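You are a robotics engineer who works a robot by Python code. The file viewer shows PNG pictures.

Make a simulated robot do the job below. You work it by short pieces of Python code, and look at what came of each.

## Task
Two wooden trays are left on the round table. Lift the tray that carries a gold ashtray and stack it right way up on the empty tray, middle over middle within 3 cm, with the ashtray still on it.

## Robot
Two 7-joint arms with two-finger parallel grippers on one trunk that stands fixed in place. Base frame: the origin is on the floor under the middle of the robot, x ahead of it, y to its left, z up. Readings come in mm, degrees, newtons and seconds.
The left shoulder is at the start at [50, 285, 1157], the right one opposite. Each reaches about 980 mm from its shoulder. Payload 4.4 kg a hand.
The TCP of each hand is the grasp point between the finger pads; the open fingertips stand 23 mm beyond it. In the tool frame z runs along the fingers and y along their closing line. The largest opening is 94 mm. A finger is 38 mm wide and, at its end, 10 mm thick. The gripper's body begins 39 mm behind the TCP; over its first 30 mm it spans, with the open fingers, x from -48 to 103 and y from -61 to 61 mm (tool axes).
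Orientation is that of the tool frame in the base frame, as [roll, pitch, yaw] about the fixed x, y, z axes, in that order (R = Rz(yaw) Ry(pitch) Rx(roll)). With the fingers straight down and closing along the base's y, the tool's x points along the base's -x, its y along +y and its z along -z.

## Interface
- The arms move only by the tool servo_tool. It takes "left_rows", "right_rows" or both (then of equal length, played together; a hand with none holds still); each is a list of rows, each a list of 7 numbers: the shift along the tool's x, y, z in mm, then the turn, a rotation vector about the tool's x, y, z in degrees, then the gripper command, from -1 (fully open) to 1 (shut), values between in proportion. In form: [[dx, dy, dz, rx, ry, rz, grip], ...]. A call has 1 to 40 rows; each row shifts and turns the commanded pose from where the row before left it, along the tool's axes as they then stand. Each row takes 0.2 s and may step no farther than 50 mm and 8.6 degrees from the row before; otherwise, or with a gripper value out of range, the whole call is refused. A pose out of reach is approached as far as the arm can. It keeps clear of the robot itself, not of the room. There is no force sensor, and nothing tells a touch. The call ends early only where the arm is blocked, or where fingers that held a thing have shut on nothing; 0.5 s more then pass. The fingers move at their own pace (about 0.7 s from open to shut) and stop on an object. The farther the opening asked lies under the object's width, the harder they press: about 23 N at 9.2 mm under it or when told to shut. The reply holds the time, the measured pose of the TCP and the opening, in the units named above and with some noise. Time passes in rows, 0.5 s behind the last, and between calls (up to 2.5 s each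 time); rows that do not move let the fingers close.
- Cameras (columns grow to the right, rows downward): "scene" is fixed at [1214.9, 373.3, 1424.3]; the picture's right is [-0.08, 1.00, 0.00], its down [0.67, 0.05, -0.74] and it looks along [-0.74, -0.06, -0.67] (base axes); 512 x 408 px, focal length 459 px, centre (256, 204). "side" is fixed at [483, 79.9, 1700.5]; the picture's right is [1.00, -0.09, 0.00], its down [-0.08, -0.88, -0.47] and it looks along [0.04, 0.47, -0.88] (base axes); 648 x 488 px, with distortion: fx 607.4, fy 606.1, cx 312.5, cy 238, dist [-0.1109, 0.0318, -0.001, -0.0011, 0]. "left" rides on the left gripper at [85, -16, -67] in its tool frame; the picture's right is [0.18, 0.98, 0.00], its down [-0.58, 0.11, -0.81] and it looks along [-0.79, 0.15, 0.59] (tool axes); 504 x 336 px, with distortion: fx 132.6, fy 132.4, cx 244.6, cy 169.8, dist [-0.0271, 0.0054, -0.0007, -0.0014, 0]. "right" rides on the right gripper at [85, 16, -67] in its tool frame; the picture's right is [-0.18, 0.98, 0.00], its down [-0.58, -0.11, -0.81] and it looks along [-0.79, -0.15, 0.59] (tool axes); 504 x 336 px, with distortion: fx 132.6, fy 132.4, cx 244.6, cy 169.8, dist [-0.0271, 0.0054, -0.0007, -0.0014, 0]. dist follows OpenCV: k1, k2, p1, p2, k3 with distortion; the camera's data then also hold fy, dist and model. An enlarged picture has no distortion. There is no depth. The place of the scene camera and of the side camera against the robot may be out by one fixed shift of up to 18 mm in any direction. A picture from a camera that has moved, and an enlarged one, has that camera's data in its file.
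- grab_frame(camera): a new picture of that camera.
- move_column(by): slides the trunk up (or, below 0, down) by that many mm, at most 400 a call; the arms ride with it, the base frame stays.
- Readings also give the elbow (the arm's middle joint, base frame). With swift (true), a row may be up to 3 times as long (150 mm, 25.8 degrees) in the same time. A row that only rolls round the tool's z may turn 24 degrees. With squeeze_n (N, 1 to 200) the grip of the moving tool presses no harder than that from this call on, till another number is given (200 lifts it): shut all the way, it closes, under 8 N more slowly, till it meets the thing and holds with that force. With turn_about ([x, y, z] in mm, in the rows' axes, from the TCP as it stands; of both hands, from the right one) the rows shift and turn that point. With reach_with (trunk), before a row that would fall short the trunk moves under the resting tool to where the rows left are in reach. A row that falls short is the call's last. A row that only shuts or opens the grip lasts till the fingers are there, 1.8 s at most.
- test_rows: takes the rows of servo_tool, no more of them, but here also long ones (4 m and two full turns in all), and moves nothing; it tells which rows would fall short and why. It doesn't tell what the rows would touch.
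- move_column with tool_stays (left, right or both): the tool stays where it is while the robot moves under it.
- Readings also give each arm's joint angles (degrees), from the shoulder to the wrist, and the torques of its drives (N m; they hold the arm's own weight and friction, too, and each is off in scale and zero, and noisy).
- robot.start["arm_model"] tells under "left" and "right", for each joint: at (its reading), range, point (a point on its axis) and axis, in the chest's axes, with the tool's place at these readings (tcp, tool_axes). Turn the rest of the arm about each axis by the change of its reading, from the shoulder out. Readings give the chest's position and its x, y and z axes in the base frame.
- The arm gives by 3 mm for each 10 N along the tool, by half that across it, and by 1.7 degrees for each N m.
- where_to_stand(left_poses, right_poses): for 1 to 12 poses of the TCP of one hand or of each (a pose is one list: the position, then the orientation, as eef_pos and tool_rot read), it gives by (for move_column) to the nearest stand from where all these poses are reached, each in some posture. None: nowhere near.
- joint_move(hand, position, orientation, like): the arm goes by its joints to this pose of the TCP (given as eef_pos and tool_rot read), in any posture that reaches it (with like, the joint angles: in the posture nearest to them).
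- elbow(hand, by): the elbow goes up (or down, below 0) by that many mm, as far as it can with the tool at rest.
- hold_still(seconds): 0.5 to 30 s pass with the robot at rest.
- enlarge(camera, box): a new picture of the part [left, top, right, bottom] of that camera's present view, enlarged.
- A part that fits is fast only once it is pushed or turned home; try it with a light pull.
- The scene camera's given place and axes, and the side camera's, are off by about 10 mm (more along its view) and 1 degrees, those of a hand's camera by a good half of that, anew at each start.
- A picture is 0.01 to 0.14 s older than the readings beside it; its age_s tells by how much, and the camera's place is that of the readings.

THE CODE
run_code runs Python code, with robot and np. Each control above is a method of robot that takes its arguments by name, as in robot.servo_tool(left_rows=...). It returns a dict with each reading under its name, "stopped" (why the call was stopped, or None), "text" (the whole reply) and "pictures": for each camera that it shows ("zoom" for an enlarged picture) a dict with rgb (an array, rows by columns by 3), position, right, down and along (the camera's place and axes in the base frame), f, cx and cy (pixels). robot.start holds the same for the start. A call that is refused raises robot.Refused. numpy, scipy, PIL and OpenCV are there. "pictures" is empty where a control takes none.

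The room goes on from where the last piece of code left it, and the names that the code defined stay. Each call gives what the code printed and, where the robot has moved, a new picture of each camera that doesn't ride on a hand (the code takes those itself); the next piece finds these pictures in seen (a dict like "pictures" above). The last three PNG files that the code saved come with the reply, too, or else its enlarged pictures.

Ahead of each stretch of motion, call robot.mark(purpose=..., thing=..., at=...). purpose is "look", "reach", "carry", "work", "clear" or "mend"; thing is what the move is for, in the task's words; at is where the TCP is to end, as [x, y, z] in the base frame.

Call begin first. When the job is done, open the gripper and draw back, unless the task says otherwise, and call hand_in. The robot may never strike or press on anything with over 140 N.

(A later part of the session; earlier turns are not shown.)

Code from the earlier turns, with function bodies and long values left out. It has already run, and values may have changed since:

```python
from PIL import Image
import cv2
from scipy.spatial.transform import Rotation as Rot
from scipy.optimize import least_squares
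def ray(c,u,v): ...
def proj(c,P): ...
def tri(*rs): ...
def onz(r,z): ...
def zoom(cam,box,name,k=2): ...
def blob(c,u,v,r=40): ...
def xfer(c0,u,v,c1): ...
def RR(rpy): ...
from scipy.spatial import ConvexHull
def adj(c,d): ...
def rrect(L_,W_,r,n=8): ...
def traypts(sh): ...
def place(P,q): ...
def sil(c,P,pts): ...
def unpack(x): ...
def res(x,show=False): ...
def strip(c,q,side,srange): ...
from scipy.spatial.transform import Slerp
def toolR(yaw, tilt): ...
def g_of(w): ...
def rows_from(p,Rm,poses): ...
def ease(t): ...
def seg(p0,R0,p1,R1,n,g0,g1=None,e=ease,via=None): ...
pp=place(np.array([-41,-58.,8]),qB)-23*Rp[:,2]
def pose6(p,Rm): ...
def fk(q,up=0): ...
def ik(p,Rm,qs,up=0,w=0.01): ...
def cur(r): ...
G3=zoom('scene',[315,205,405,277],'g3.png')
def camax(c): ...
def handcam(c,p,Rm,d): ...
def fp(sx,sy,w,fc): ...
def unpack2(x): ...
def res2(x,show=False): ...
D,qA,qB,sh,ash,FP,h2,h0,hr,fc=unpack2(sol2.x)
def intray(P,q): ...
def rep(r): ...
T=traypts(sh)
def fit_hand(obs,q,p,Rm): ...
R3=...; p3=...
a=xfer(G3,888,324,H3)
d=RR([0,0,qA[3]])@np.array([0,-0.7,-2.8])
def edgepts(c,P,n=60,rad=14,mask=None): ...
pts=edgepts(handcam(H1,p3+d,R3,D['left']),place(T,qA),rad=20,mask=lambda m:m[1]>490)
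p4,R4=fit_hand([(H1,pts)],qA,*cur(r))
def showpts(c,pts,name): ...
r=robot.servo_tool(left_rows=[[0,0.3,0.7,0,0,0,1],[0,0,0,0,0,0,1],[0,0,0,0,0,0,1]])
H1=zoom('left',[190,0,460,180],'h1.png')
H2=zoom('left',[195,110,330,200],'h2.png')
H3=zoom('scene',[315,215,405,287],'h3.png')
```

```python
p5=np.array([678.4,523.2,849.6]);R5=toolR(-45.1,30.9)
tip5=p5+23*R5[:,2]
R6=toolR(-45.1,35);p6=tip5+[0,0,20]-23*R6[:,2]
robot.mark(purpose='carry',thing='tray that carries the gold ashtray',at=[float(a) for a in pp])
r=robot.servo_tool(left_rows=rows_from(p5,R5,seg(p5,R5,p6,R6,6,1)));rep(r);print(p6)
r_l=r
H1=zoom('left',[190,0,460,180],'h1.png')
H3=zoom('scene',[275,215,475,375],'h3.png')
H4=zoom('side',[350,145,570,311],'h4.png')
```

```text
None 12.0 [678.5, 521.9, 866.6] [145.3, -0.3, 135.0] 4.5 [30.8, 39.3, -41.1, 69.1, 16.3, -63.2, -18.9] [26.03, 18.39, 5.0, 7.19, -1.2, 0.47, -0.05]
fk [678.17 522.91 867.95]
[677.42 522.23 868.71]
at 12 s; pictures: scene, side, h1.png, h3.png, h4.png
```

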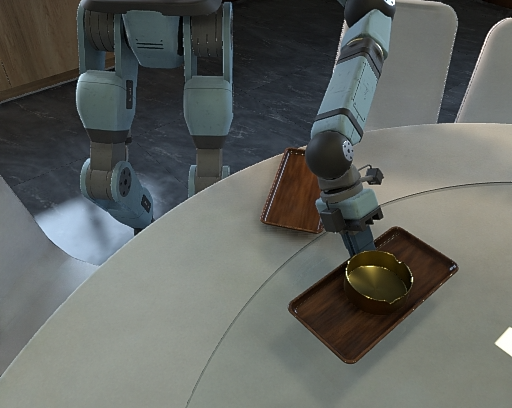

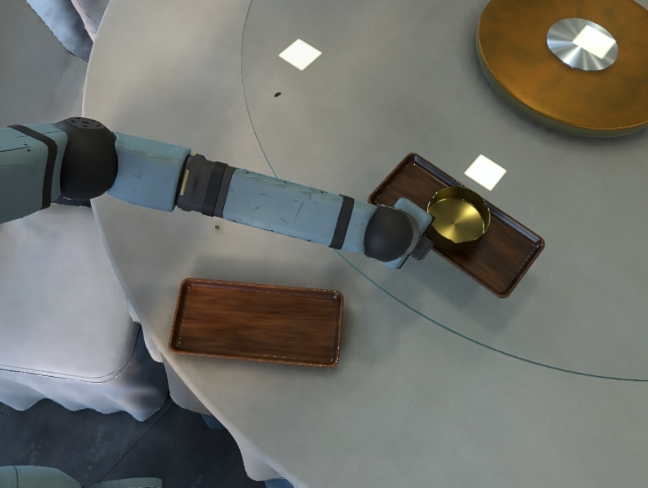

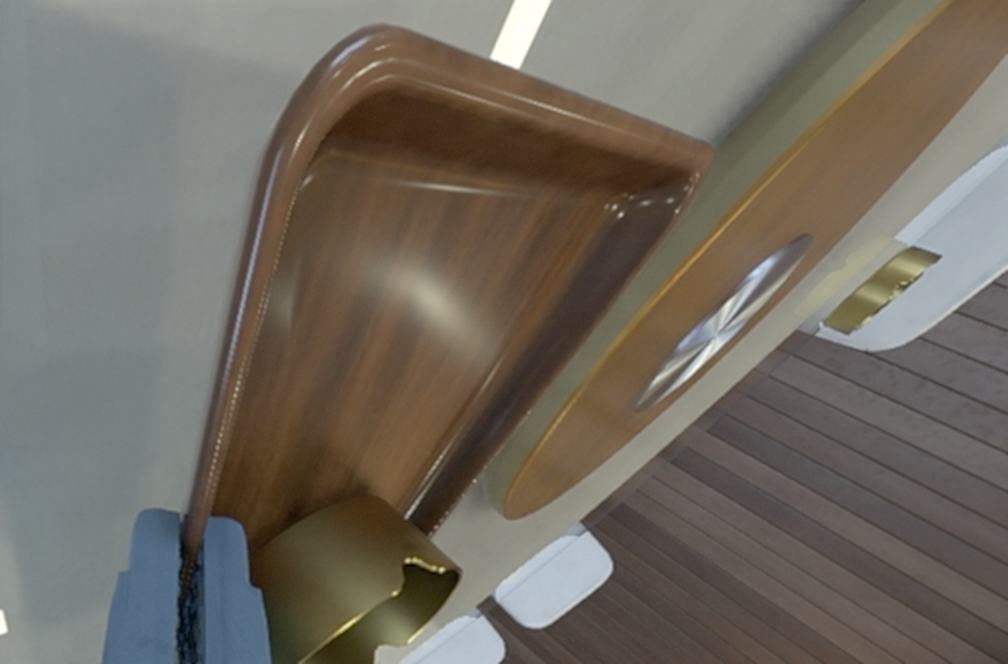

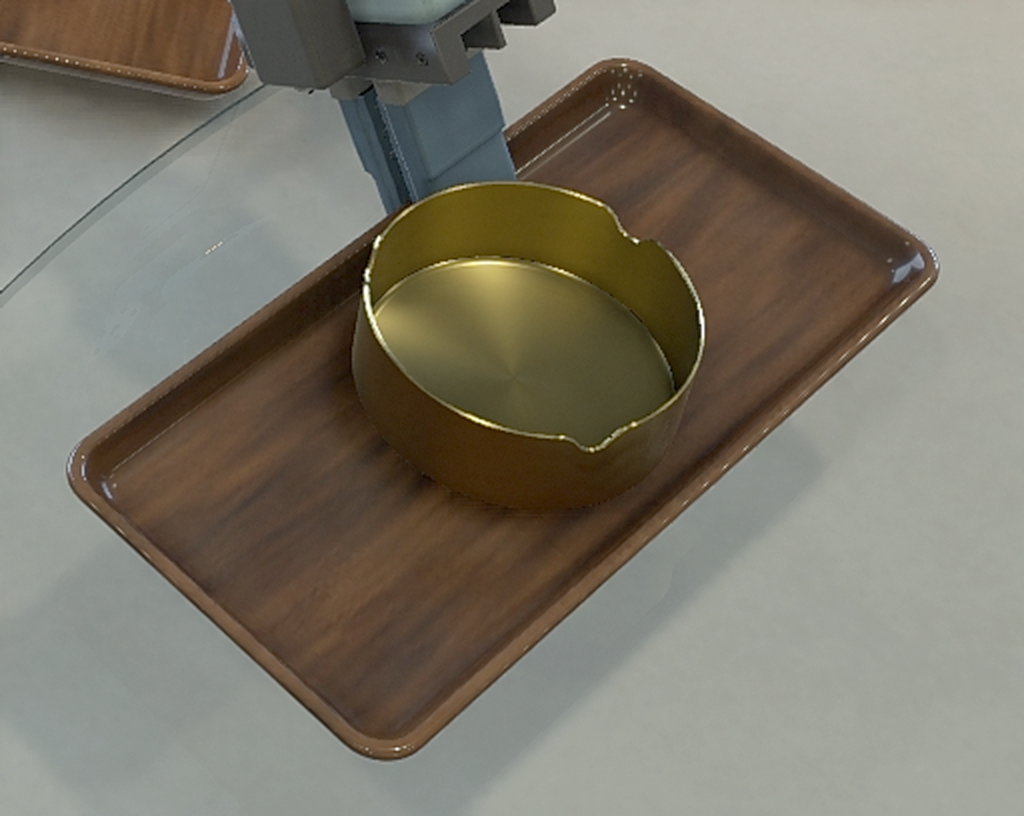

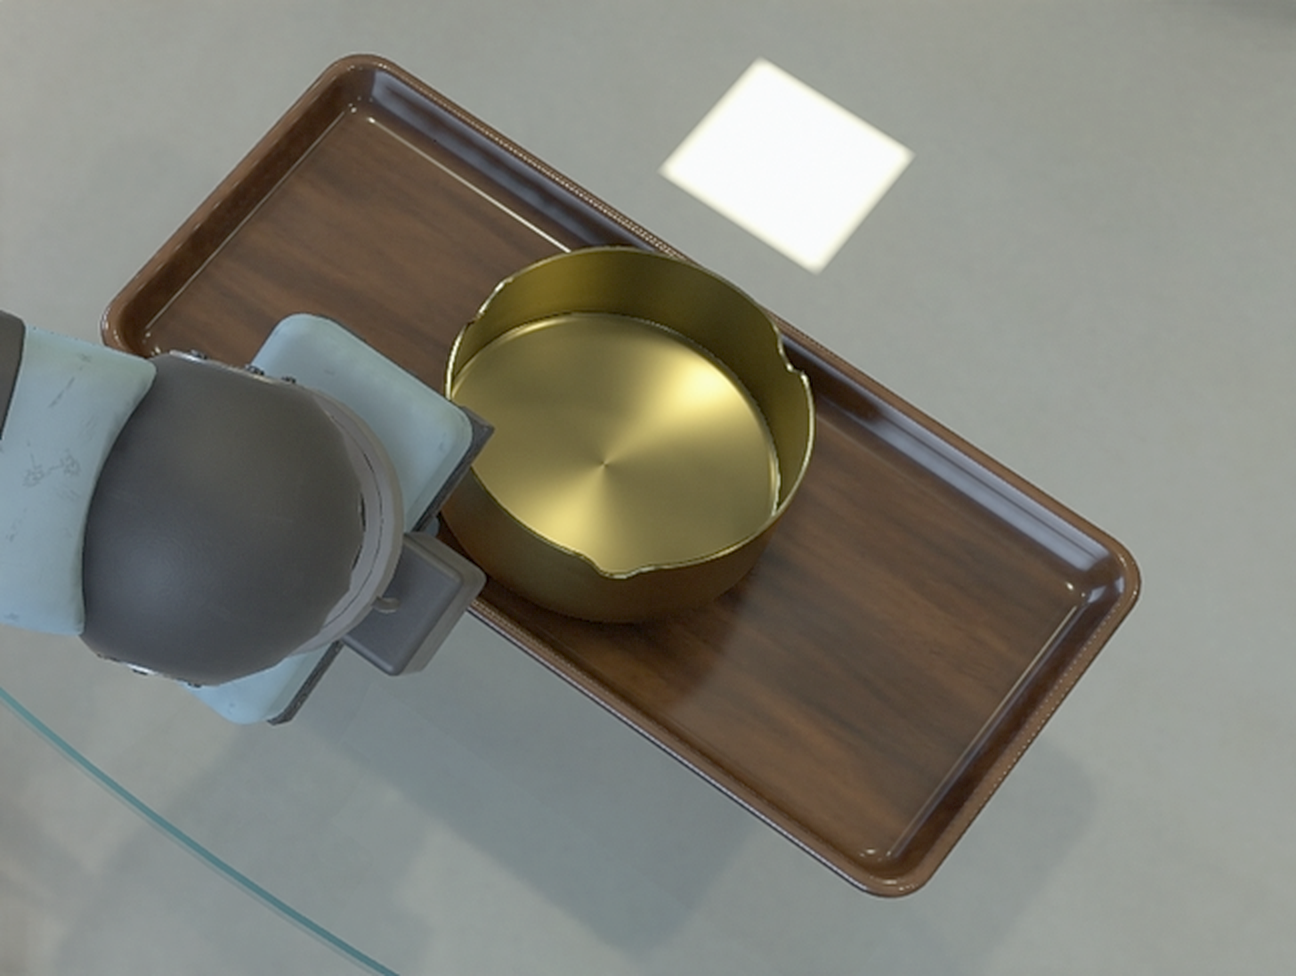

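```python
def fit_tray(obs,q):
    def f(x):
        P=place(T,x);r=[]
        for c,pts in obs:
            dep=np.array([(onz(ray(c,*a),x[2])-c['position'])@c['along'] for a in pts]);r+=list(sil(c,P,pts)/c['f']*dep/0.3)
        return np.array(r)
    o=least_squares(f,q,loss='cauchy',f_scale=2);print('n',len(o.fun),'med',np.median(abs(o.fun))*0.3,'max',abs(o.fun).max()*.3);return o.x
c3=adj(H3,D['scene']);c4=adj(H4,D['side'])
q=np.r_[qA+[0,0,19,0],1,0]
q=fit_tray([(c3,[(66,472),(90,436),(300,279),(620,58),(800,157),(939,270),(700,502),(388,761),(200,617)]),(c4,[(101,322),(220,180),(360,54),(550,165),(950,427),(1140,582),(1030,745),(893,897),(600,701)])],q)
print(q)
p6m=np.array([678.2,522.3,867.2]);R6m=RR(r_l['left_tool_rot'])
def qR(q): return RR([q[4],q[5],q[3]])
print('tip in tray',(p6m+23*R6m[:,2]-q[:3])@qR(q))
```

```text
n 18 med 0.20757242418975494 max 1.1914488105011733
[758.29 543.38 861.32 -44.86   2.14   0.55]
tip in tray [-41.84 -58.81 -11.25]
at 12 s; pictures: none, as the robot has not moved
```

```python
def grasp_rel(q,p,Rm): return (p-q[:3])@qR(q),qR(q).T@Rm
gp,gR=grasp_rel(q,p6m,R6m)
def hand_for(q_): return q_[:3]+qR(q_)@gp,qR(q_)@gR
qh=np.r_[qB+[0,0,30,0],0,0]
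from math import comb
CP=np.array([q[:3],q[:3]+[-25,-8,35],[qh[0],qh[1],905],[qh[0],qh[1],880],qh[:3]])
poses=[];N=24
for i in range(1,N+1):
    t=ease(i/N);c=sum(comb(4,k)*t**k*(1-t)**(4-k)*CP[k] for k in range(5))
    u=(c[0]-q[0])/(qh[0]-q[0]);qq=np.r_[c,q[3:]+(qh[3:]-q[3:])*u]
    P=place(T,qq);dg=np.linalg.norm(P[:,:2]-[1109,945],axis=1).min()-688
    print(i,qq,'glass dist %.0f  bottom over glass %.0f'%(dg,qq[2]-18-822))
    poses.append((*hand_for(qq),1))
rows=rows_from(p6m,R6m,poses)
print(max(np.linalg.norm(a[:3]) for a in rows),max(np.linalg.norm(a[3:6]) for a in rows))
pe,Re,_=poses[-1]
t=robot.test_rows(left_rows=rows_from(p6m,R6m,poses+[(pe-[0,0,20],Re,1),(pe-50*Re[:,2],Re,1),(pe-50*Re[:,2]+[0,0,90],toolR(qB[3],20),1)]));print(t['text'])
```

```text
1 [757.74 543.2  862.02 -44.81   2.13   0.55] glass dist -214  bottom over glass 22
2 [755.68 542.53 864.01 -44.59   2.12   0.55] glass dist -211  bottom over glass 24
3 [751.05 540.99 867.04 -44.1    2.09   0.54] glass dist -205  bottom over glass 27
4 [742.52 538.14 870.81 -43.21   2.04   0.53] glass dist -194  bottom over glass 31
5 [728.97 533.57 874.99 -41.79   1.95   0.5 ] glass dist -182  bottom over glass 35
6 [709.78 527.07 879.22 -39.78   1.83   0.47] glass dist -171  bottom over glass 39
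7 [685.04 518.68 883.16 -37.18   1.67   0.43] glass dist -157  bottom over glass 43
8 [655.58 508.66 886.46 -34.09   1.48   0.38] glass dist -139  bottom over glass 46
9 [622.82 497.51 888.81 -30.65   1.27   0.33] glass dist -118  bottom over glass 49
10 [588.61 485.86 889.95 -27.06   1.05   0.27] glass dist -94  bottom over glass 50
11 [554.93 474.38 889.65 -23.53   0.83   0.21] glass dist -70  bottom over glass 50
12 [523.63 463.7  887.78 -20.25   0.63   0.16] glass dist -46  bottom over glass 48
13 [496.17 454.33 884.26 -17.37   0.45   0.12] glass dist -25  bottom over glass 44
14 [473.51 446.6  879.12 -14.99   0.31   0.08] glass dist -7  bottom over glass 39
15 [455.99 440.62 872.48 -13.15   0.19   0.05] glass dist 8  bottom over glass 32
16 [443.41 436.33 864.56 -11.83   0.11   0.03] glass dist 18  bottom over glass 25
17 [435.13 433.49 855.67 -10.96   0.06   0.02] glass dist 25  bottom over glass 16
18 [430.2  431.81 846.22 -10.45   0.03   0.01] glass dist 30  bottom over glass 6
19 [427.64 430.94 836.71 -10.18   0.01   0.  ] glass dist 32  bottom over glass -3
20 [426.52 430.56 827.67 -10.06   0.     0.  ] glass dist 33  bottom over glass -12
21 [426.14 430.43 819.7  -10.02   0.     0.  ] glass dist 33  bottom over glass -20
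22 [426.06 430.4  813.39 -10.01   0.     0.  ] glass dist 33  bottom over glass -27
23 [426.05 430.39 809.27 -10.01   0.     0.  ] glass dist 33  bottom over glass -31
24 [426.05 430.39 807.82 -10.01   0.     0.  ] glass dist 33  bottom over glass -32
35.44484707913995 3.5971645279134146
every row is in reach
at 12 s; pictures: scene, side
```

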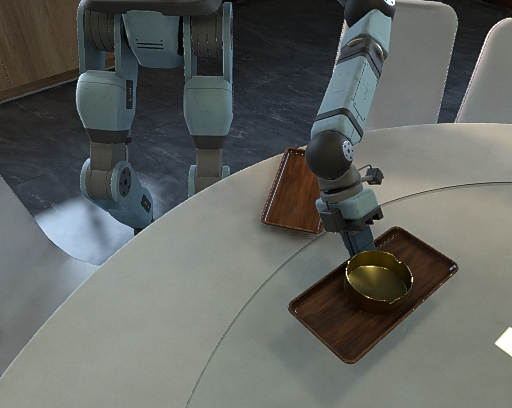

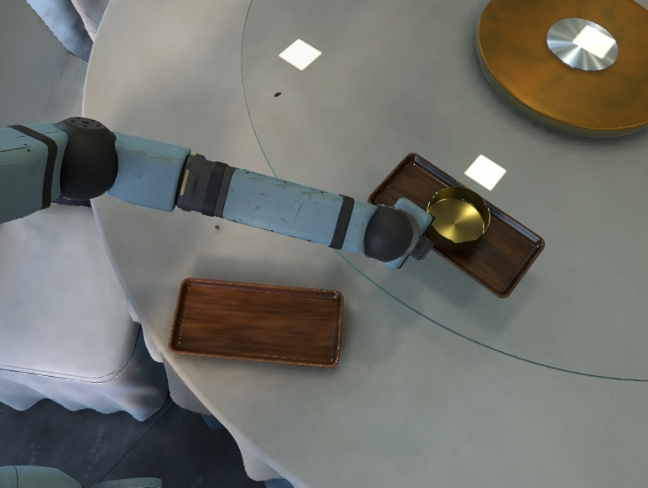

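```python
robot.mark(purpose='carry',thing='tray that carries the gold ashtray',at=[float(a) for a in pe-[0,0,15]])
r=robot.servo_tool(left_rows=rows);rep(r);print(pe,r['left_elbow'])
r_h=r
H1=zoom('left',[190,0,460,180],'h1.png')
H3=zoom('scene',[225,115,385,243],'h3.png')
H4=zoom('side',[150,235,360,393],'h4.png')
```

```text
None 17.1 [375.2, 368.0, 815.0] [147.3, 0.7, 169.5] 4.5 [-1.6, 37.9, -39.0, 106.2, -0.5, -96.8, 31.6] [9.24, 14.56, 2.68, 9.81, -1.44, -0.72, 0.03]
fk [374.62 369.54 814.97]
[372.36 367.59 815.95] [58.0, 531.7, 1035.0]
at 17 s; pictures: scene, side, h1.png, h3.png, h4.png
```

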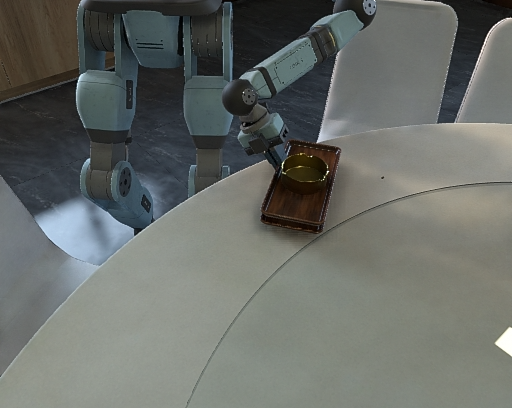

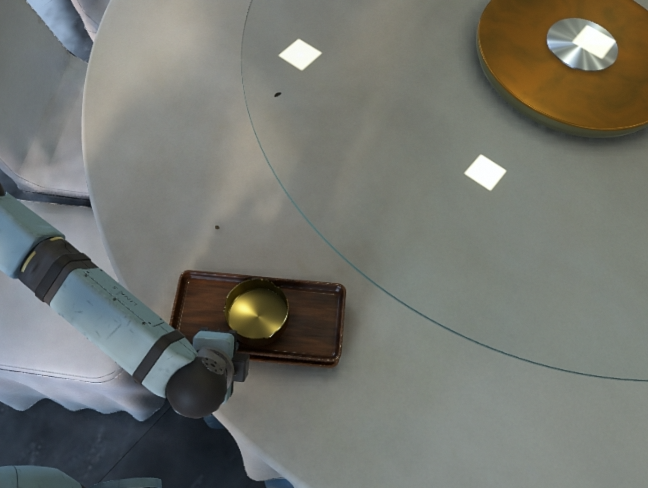

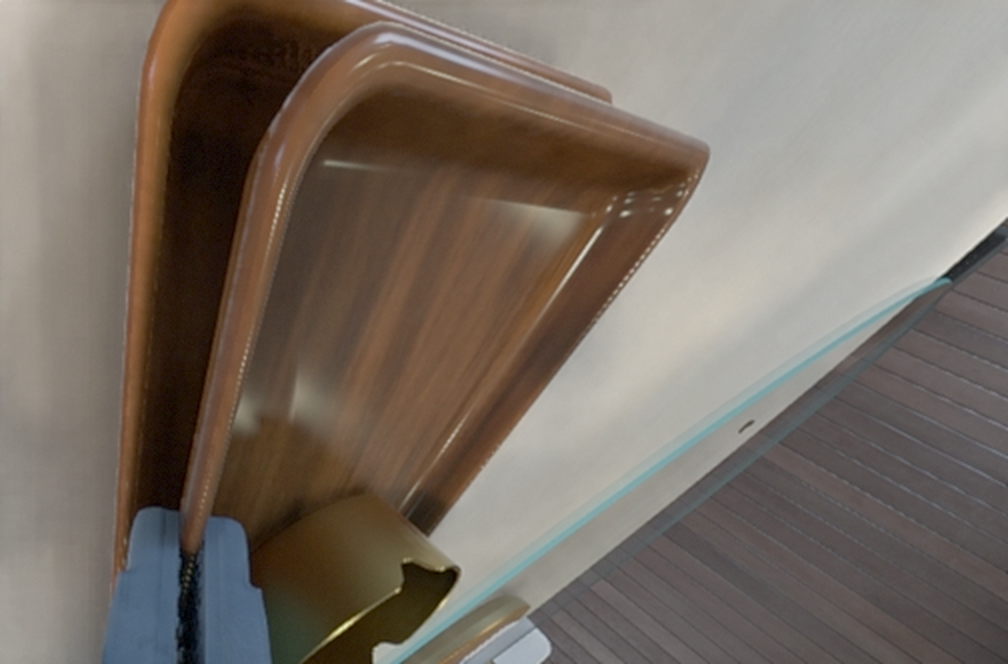

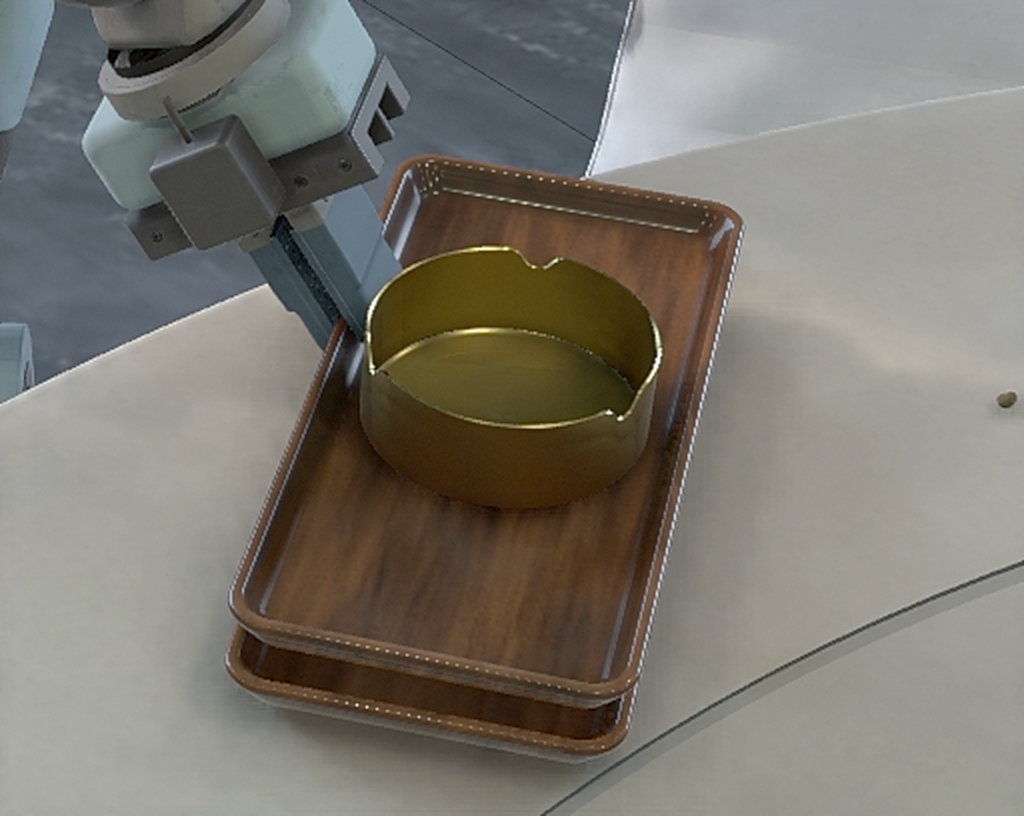

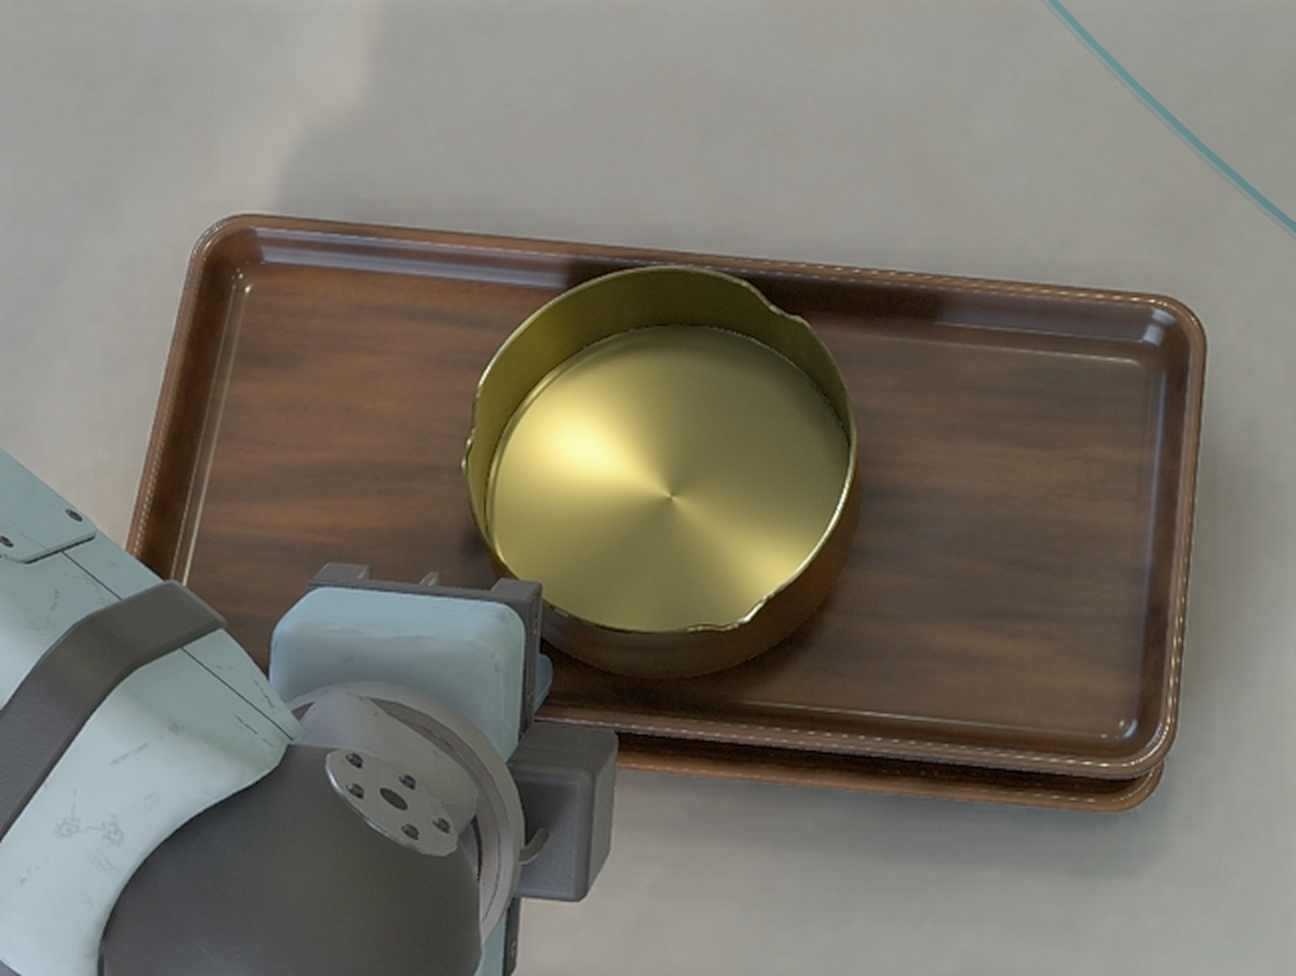

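```python
c3=adj(H3,D['scene']);c4=adj(H4,D['side'])
q7=fit_tray([(c3,[(425,154),(650,191),(725,204),(745,226),(700,425),(641,675),(229,600),(275,480),(322,358),(393,177)]),(c4,[(245,213),(500,235),(900,271),(1160,295),(1207,345),(1193,540),(1178,725),(191,258),(160,400),(130,535)])],qh)
print(q7,qB)
print('ash',tri(ray(c4,671,497),ray(c4,671,497)) if 0 else intray(onz(ray(c4,671,497),q7[2]-10.3),q7))
p7=np.array([374.8,368.7,815.0]);R7=RR(r_h['left_tool_rot'])
print('tip in tray',(p7+23*R7[:,2]-q7[:3])@qR(q7), 'tip in lower',intray(p7+23*R7[:,2],qB))
ph,Rh=fit_hand([(H1,[(165,3),(143,65),(133,180),(123,360),(114,540),(392,3),(500,44),(605,89)])],qB,p7,R7);print(intray(ph+23*Rh[:,2],qB))
```

```text
n 20 med 0.16832323358212214 max 0.42223465592653203
[428.7  432.02 804.82 -10.49  -0.43  -0.47] [426.05 430.39 777.82 -10.01]
ash [ -0.09  -0.11 -10.3 ]
tip in tray [-41.31 -59.58  -9.28] tip in lower [-39.4  -57.24  17.83]
[-0.13  0.02  0.2   0.07  0.01  0.07 -0.2  -0.09  0.12  0.16 -0.04  0.04
  0.11 -0.12]
[-40.09 -57.23  18.83]
at 17 s; pictures: none, as the robot has not moved
```

```python
gp,gR=grasp_rel(q7,p7,R7)
qd=np.r_[qB+[0,0,11.4,0],-2.2,0]
p8,R8=hand_for(qd);print(intray(p8+23*R8[:,2],qB))
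robot.mark(purpose='carry',thing='tray that carries the gold ashtray',at=[float(a) for a in p8])
r=robot.servo_tool(left_rows=rows_from(p7,R7,seg(p7,R7,p8,R8,6,1)));rep(r);print(p8)
r_d=r
H1=zoom('left',[190,0,460,180],'h1.png')
H3=zoom('scene',[225,115,385,243],'h3.png')
H4=zoom('side',[150,235,360,393],'h4.png')
```

```text
[-41.31 -59.89   4.41]
None 18.5 [371.5, 365.1, 801.9] [148.6, 0.0, 170.0] 4.5 [-1.5, 37.5, -39.6, 104.5, 0.8, -95.4, 32.3] [6.17, 13.15, 1.42, 7.76, -0.42, -0.72, 0.15]
fk [371.35 366.9  801.22]
[372.83 366.96 801.96]
at 19 s; pictures: scene, side, h1.png, h3.png, h4.png
```

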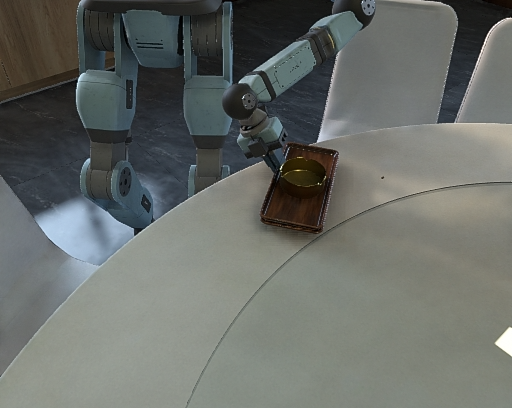

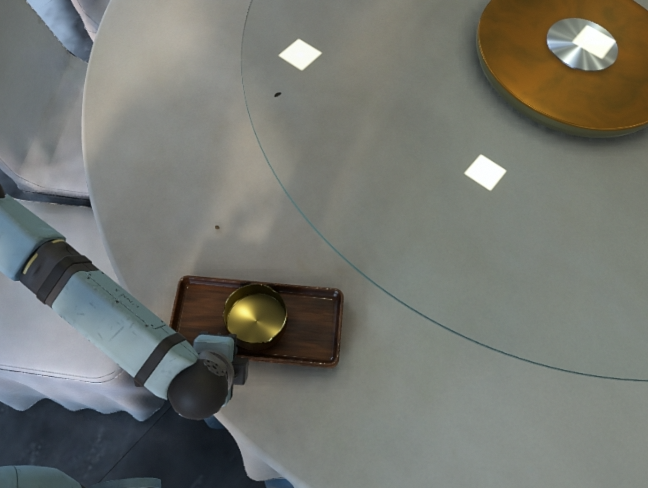

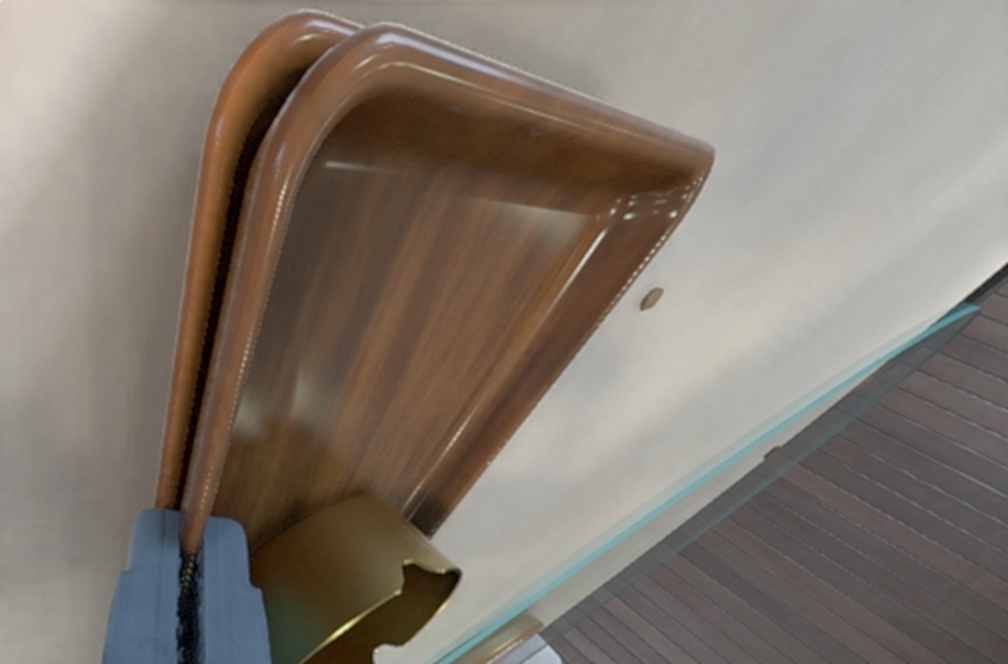

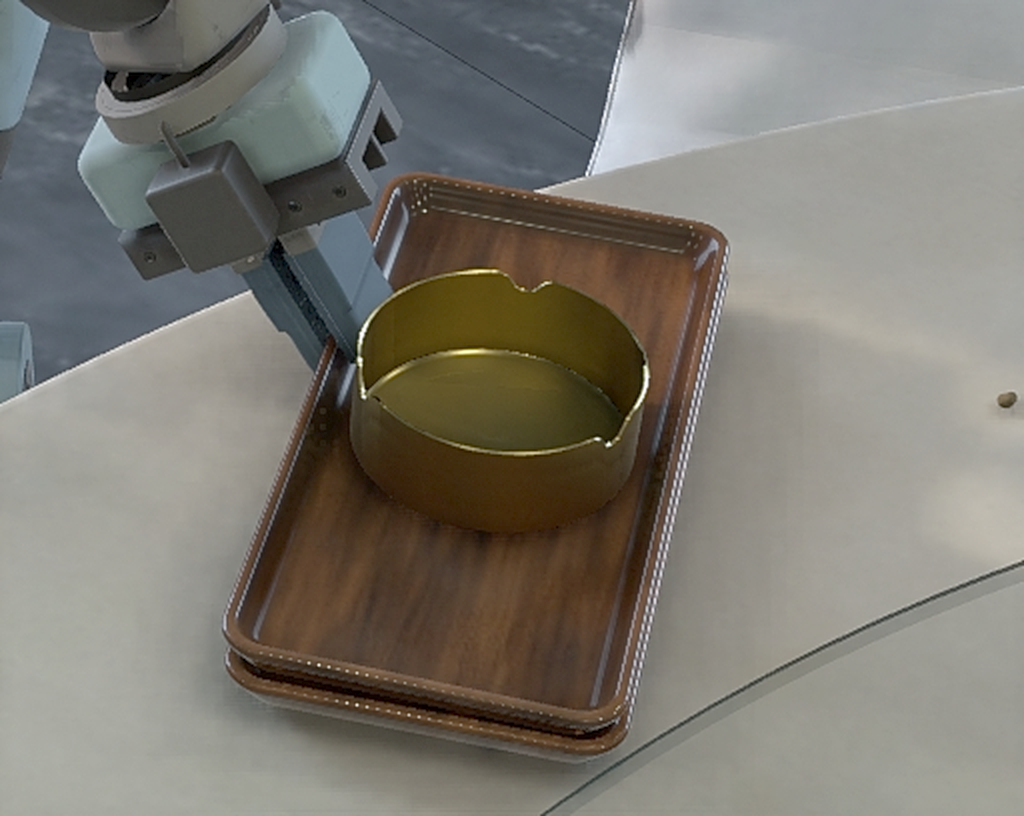

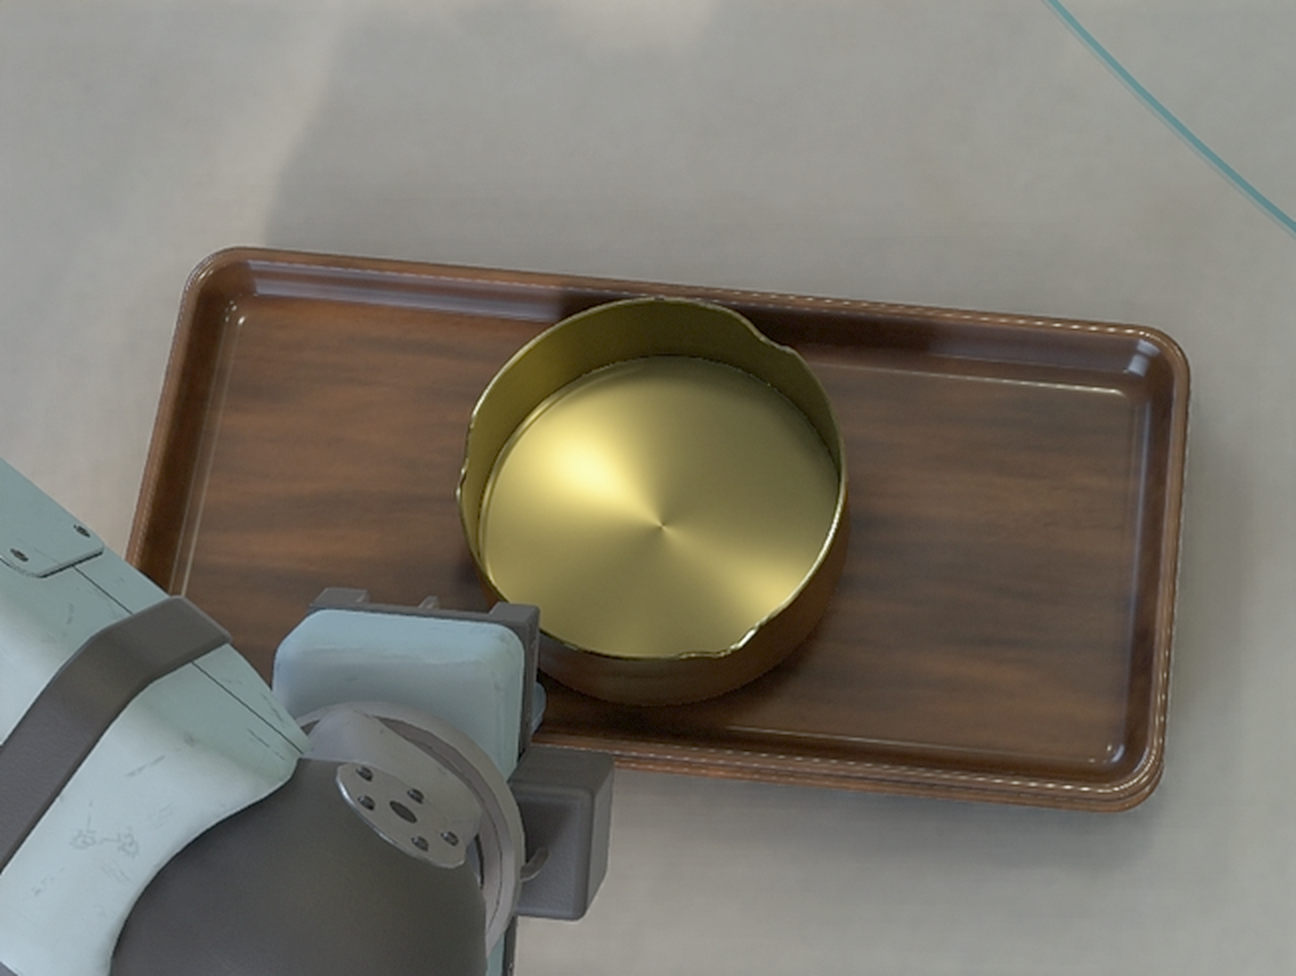

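```python
p8m,R8m=cur(r_d)
pend=p8m-70*R8m[:,2]+[0,0,70]
robot.mark(purpose='clear',thing='tray that carries the gold ashtray',at=[float(a) for a in pend])
r=robot.servo_tool(left_rows=[[0,0,0,0,0,0,g_of(12.5)]]);rep(r)
H1=zoom('left',[190,0,460,180],'h1.png')
H3=zoom('scene',[225,115,385,243],'h3.png')
```

```text
None 19.1 [370.0, 365.8, 802.0] [149.0, 0.2, 170.5] 12.3 [-1.7, 37.4, -39.3, 104.5, 1.2, -95.2, 32.5] [8.39, 13.45, 2.01, 8.35, -0.87, -0.51, 0.03]
fk [370.52 366.27 800.35]
at 19 s; pictures: scene, side, h1.png, h3.png
```

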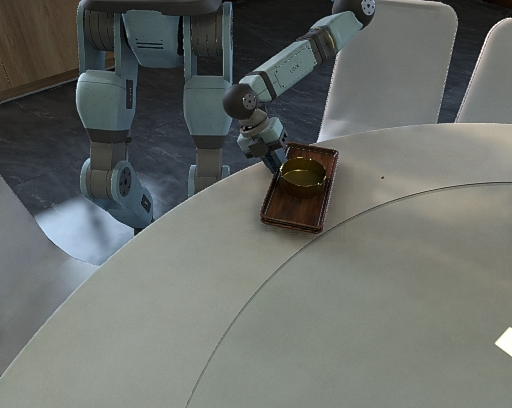

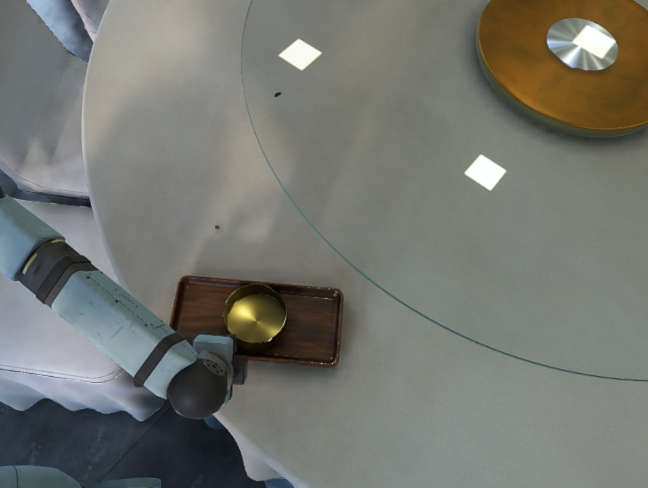

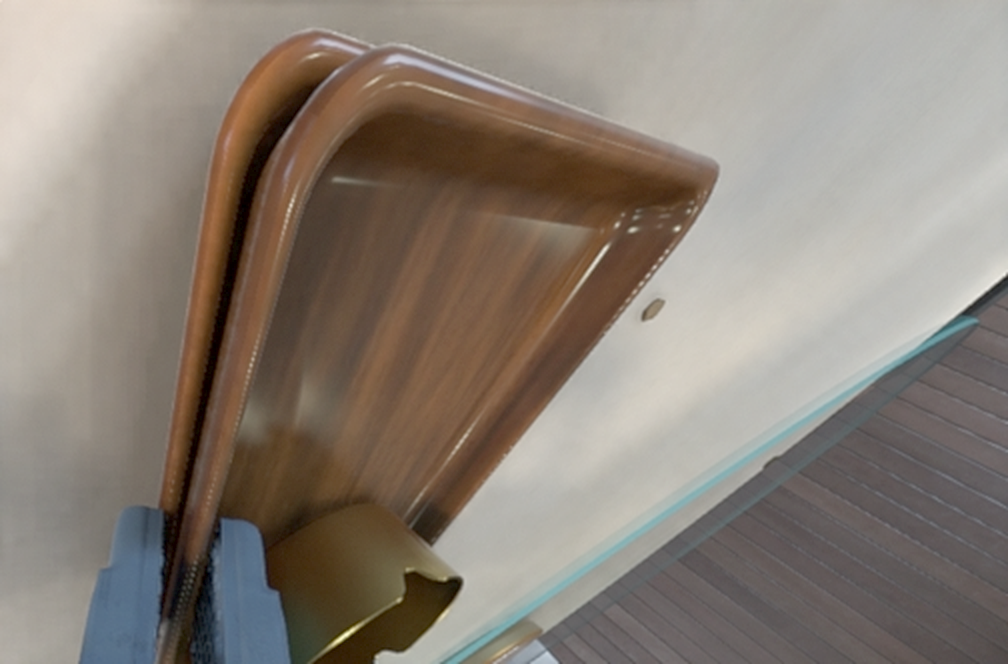

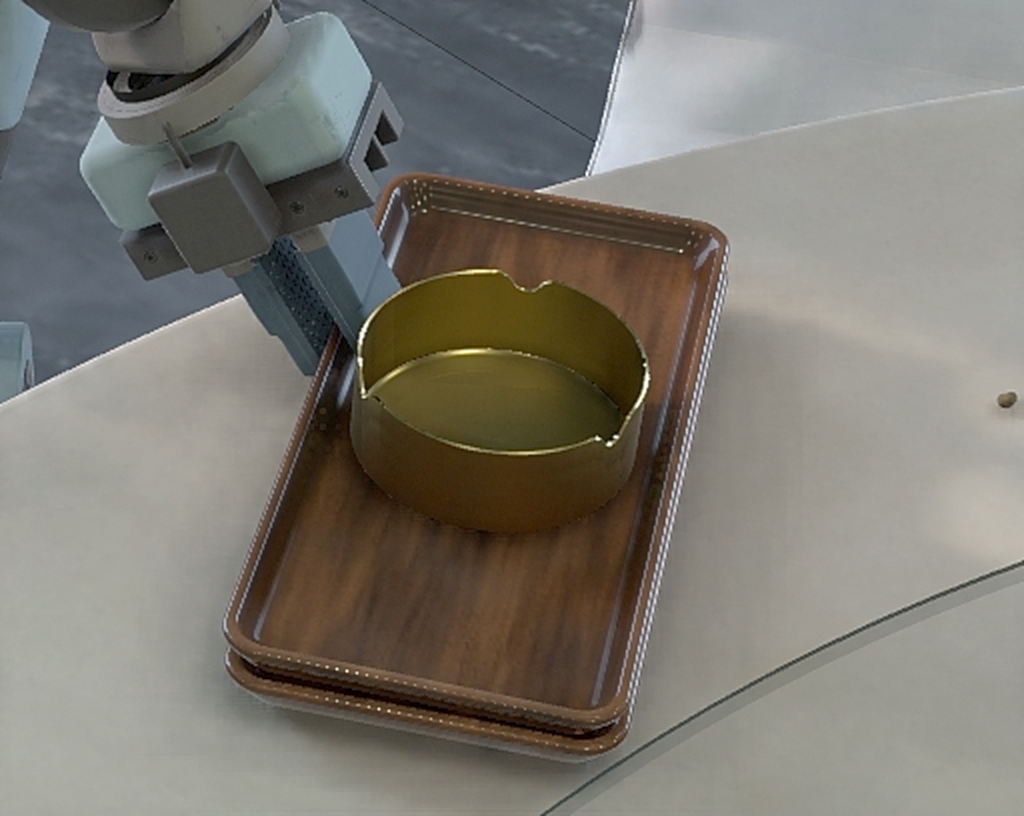

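```python
p9,R9=cur(r)
Rend=toolR(qB[3],18);pend=p9-75*R9[:,2]+[0,0,85]
poses=seg(p9,R9,pend,Rend,10,g_of(12.5),via=p9-75*R9[:,2])
sl=Slerp([0,1],Rot.from_matrix([R9,Rend]))
poses=[(p,sl(ease(max(0,(i-2)/7))).as_matrix(),g if i<4 else g+(-1-g)*min(1,(i-3)/5)) for i,(p,Rm,g) in enumerate(poses)]
rows=rows_from(p9,R9,poses)
t=robot.test_rows(left_rows=rows);print(t['text'])
if 'every row' in t['text']:
    robot.mark(purpose='clear',thing='tray that carries the gold ashtray',at=[float(a) for a in pend])
    r=robot.servo_tool(left_rows=rows);rep(r)
    H1=zoom('left',[190,0,490,200],'h1.png')
    H3=zoom('scene',[235,135,375,247],'h3.png')
    H4=zoom('side',[150,235,360,393],'h4.png')
```

```text
every row is in reach
None 21.4 [365.7, 327.6, 951.5] [161.9, 0.0, 169.7] 93.9 [-1.2, 38.6, -28.8, 125.7, 16.9, -110.6, 28.3] [9.43, 13.76, 2.08, 7.89, -0.73, -0.39, -0.01]
fk [366.32 327.76 950.74]
at 21 s; pictures: scene, side, h1.png, h3.png, h4.png
```

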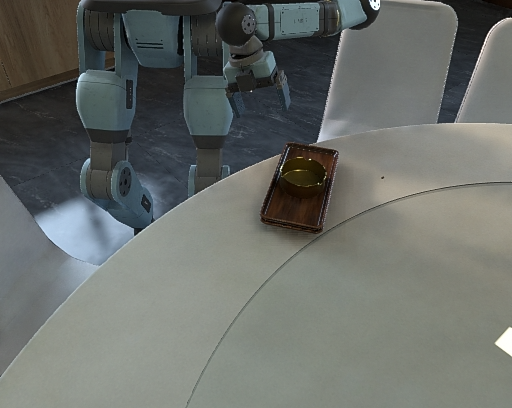

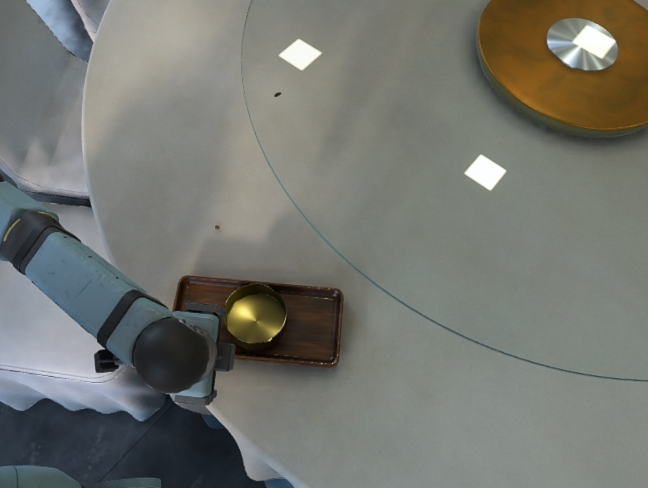

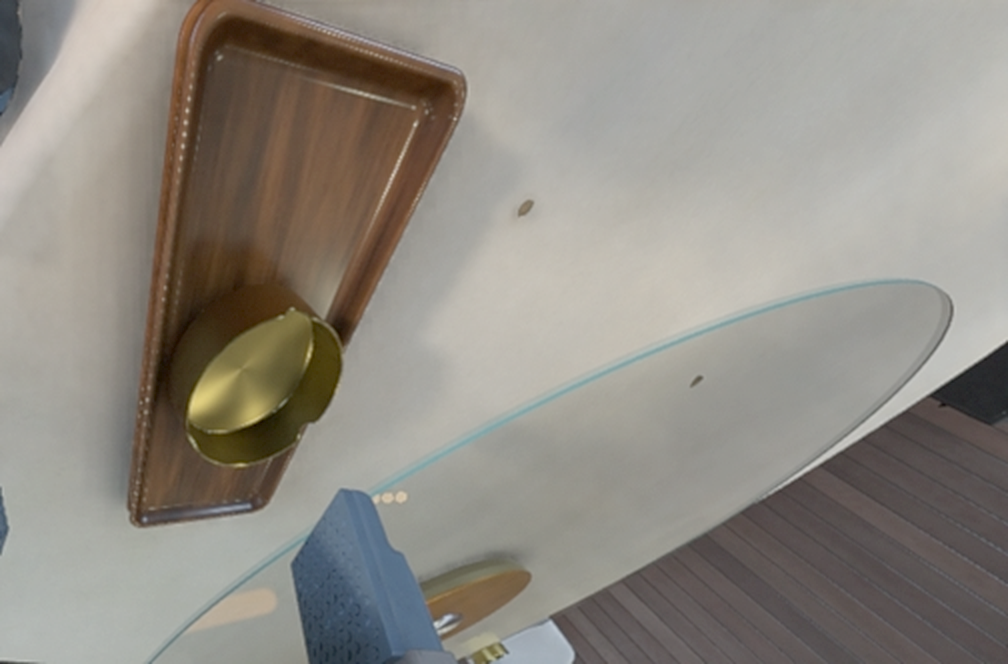

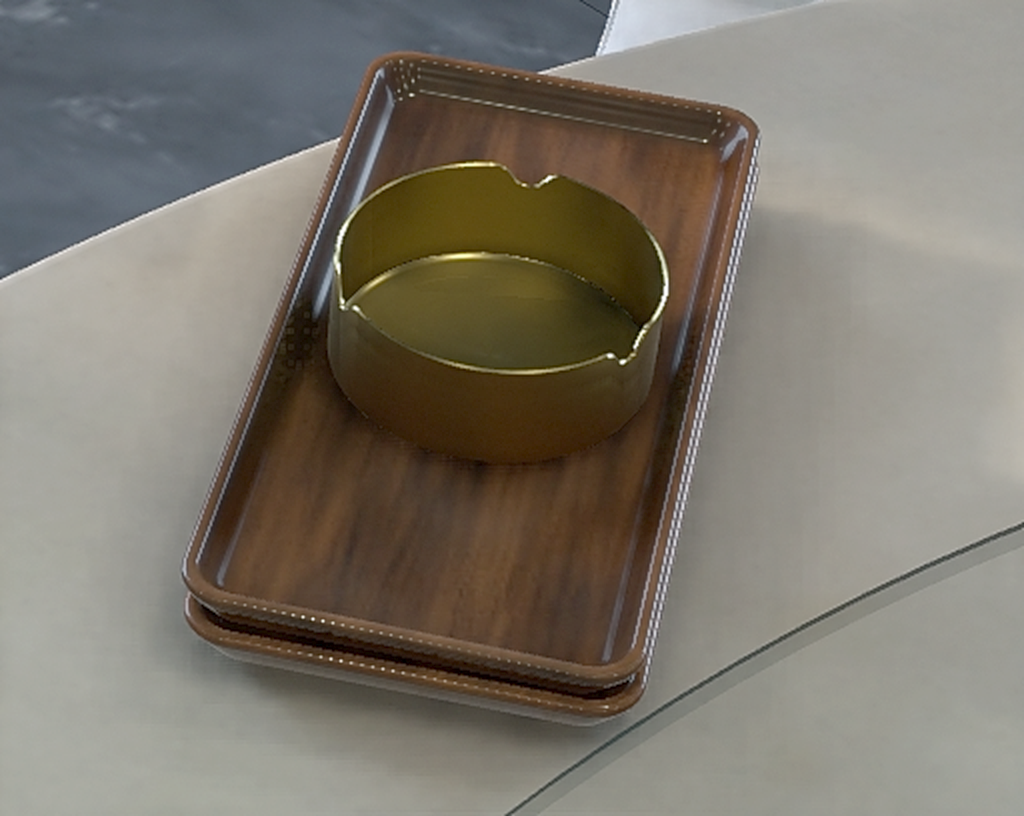

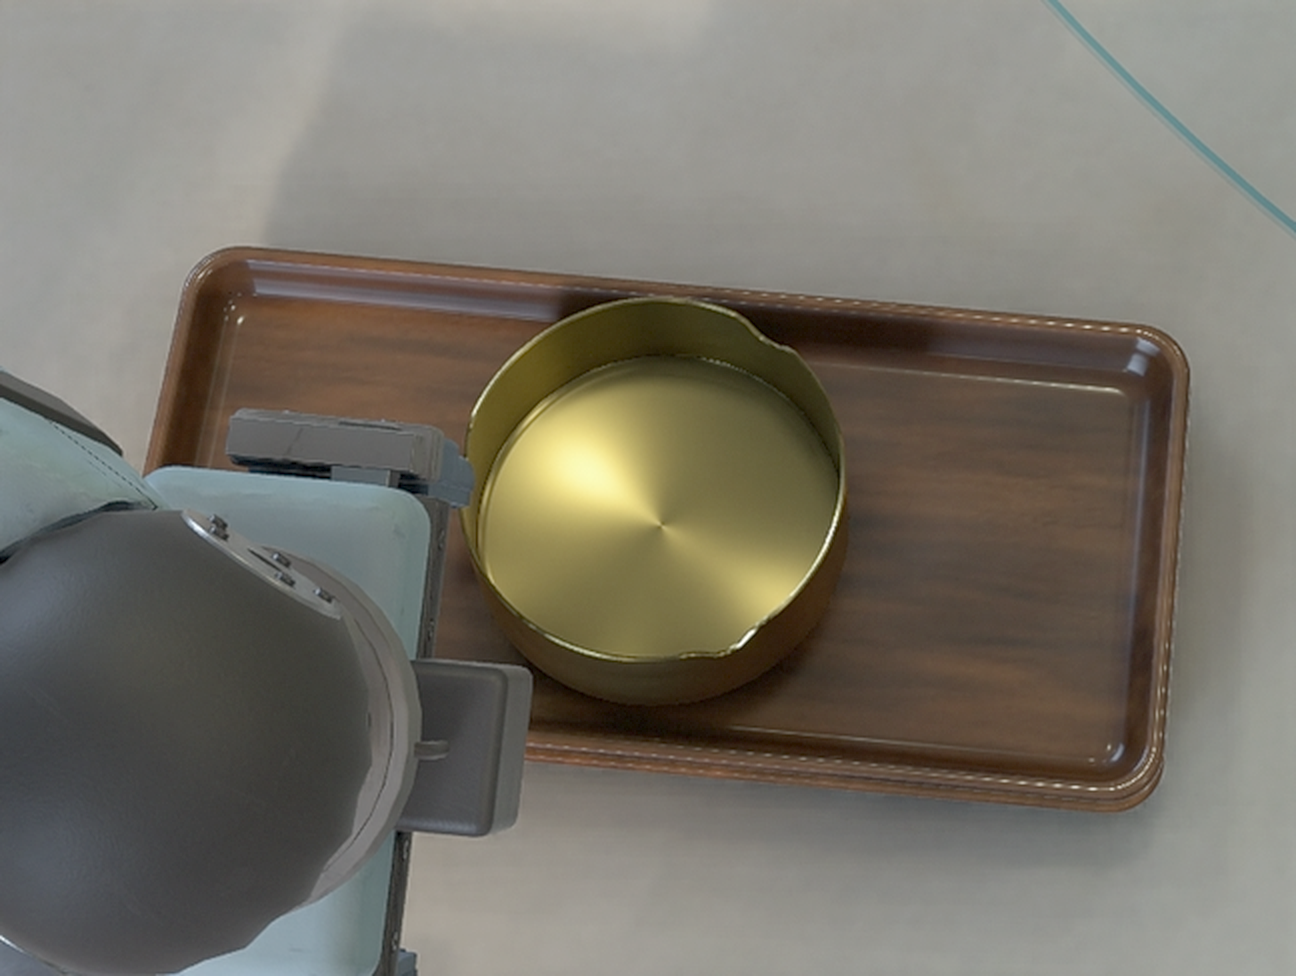

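```python
c3=adj(H3,D['scene']);c4=adj(H4,D['side'])
qf=fit_tray([(c3,[(400,51),(620,87),(735,107),(759,132),(181,572),(270,326),(365,70),(642,660)]),(c4,[(238,246),(500,268),(900,303),(1145,324),(1191,375),(1177,560),(183,292),(155,420)])],qd)
print(qf,qB,'offset',np.linalg.norm(qf[:2]-qB[:2]))
print('ashtray in tray',intray(onz(ray(c4,661,526),qf[2]-10.3),qf))
print('lower tray edge residual px',sil(c3,place(T,qB),[(185,610),(230,658),(590,725),(645,695)]))
```

```text
n 16 med 0.15796774734636795 max 0.47387569877893587
[424.99 428.84 792.27 -10.04  -0.81   0.03] [426.05 430.39 777.82 -10.01] offset 1.8817285199677094
ashtray in tray [ -0.09  -0.14 -10.3 ]
lower tray edge residual px [-0.06  1.59 -1.01  0.41]
at 21 s; pictures: none, as the robot has not moved
```

Request:
hand_in()

```text
Handed in.
```

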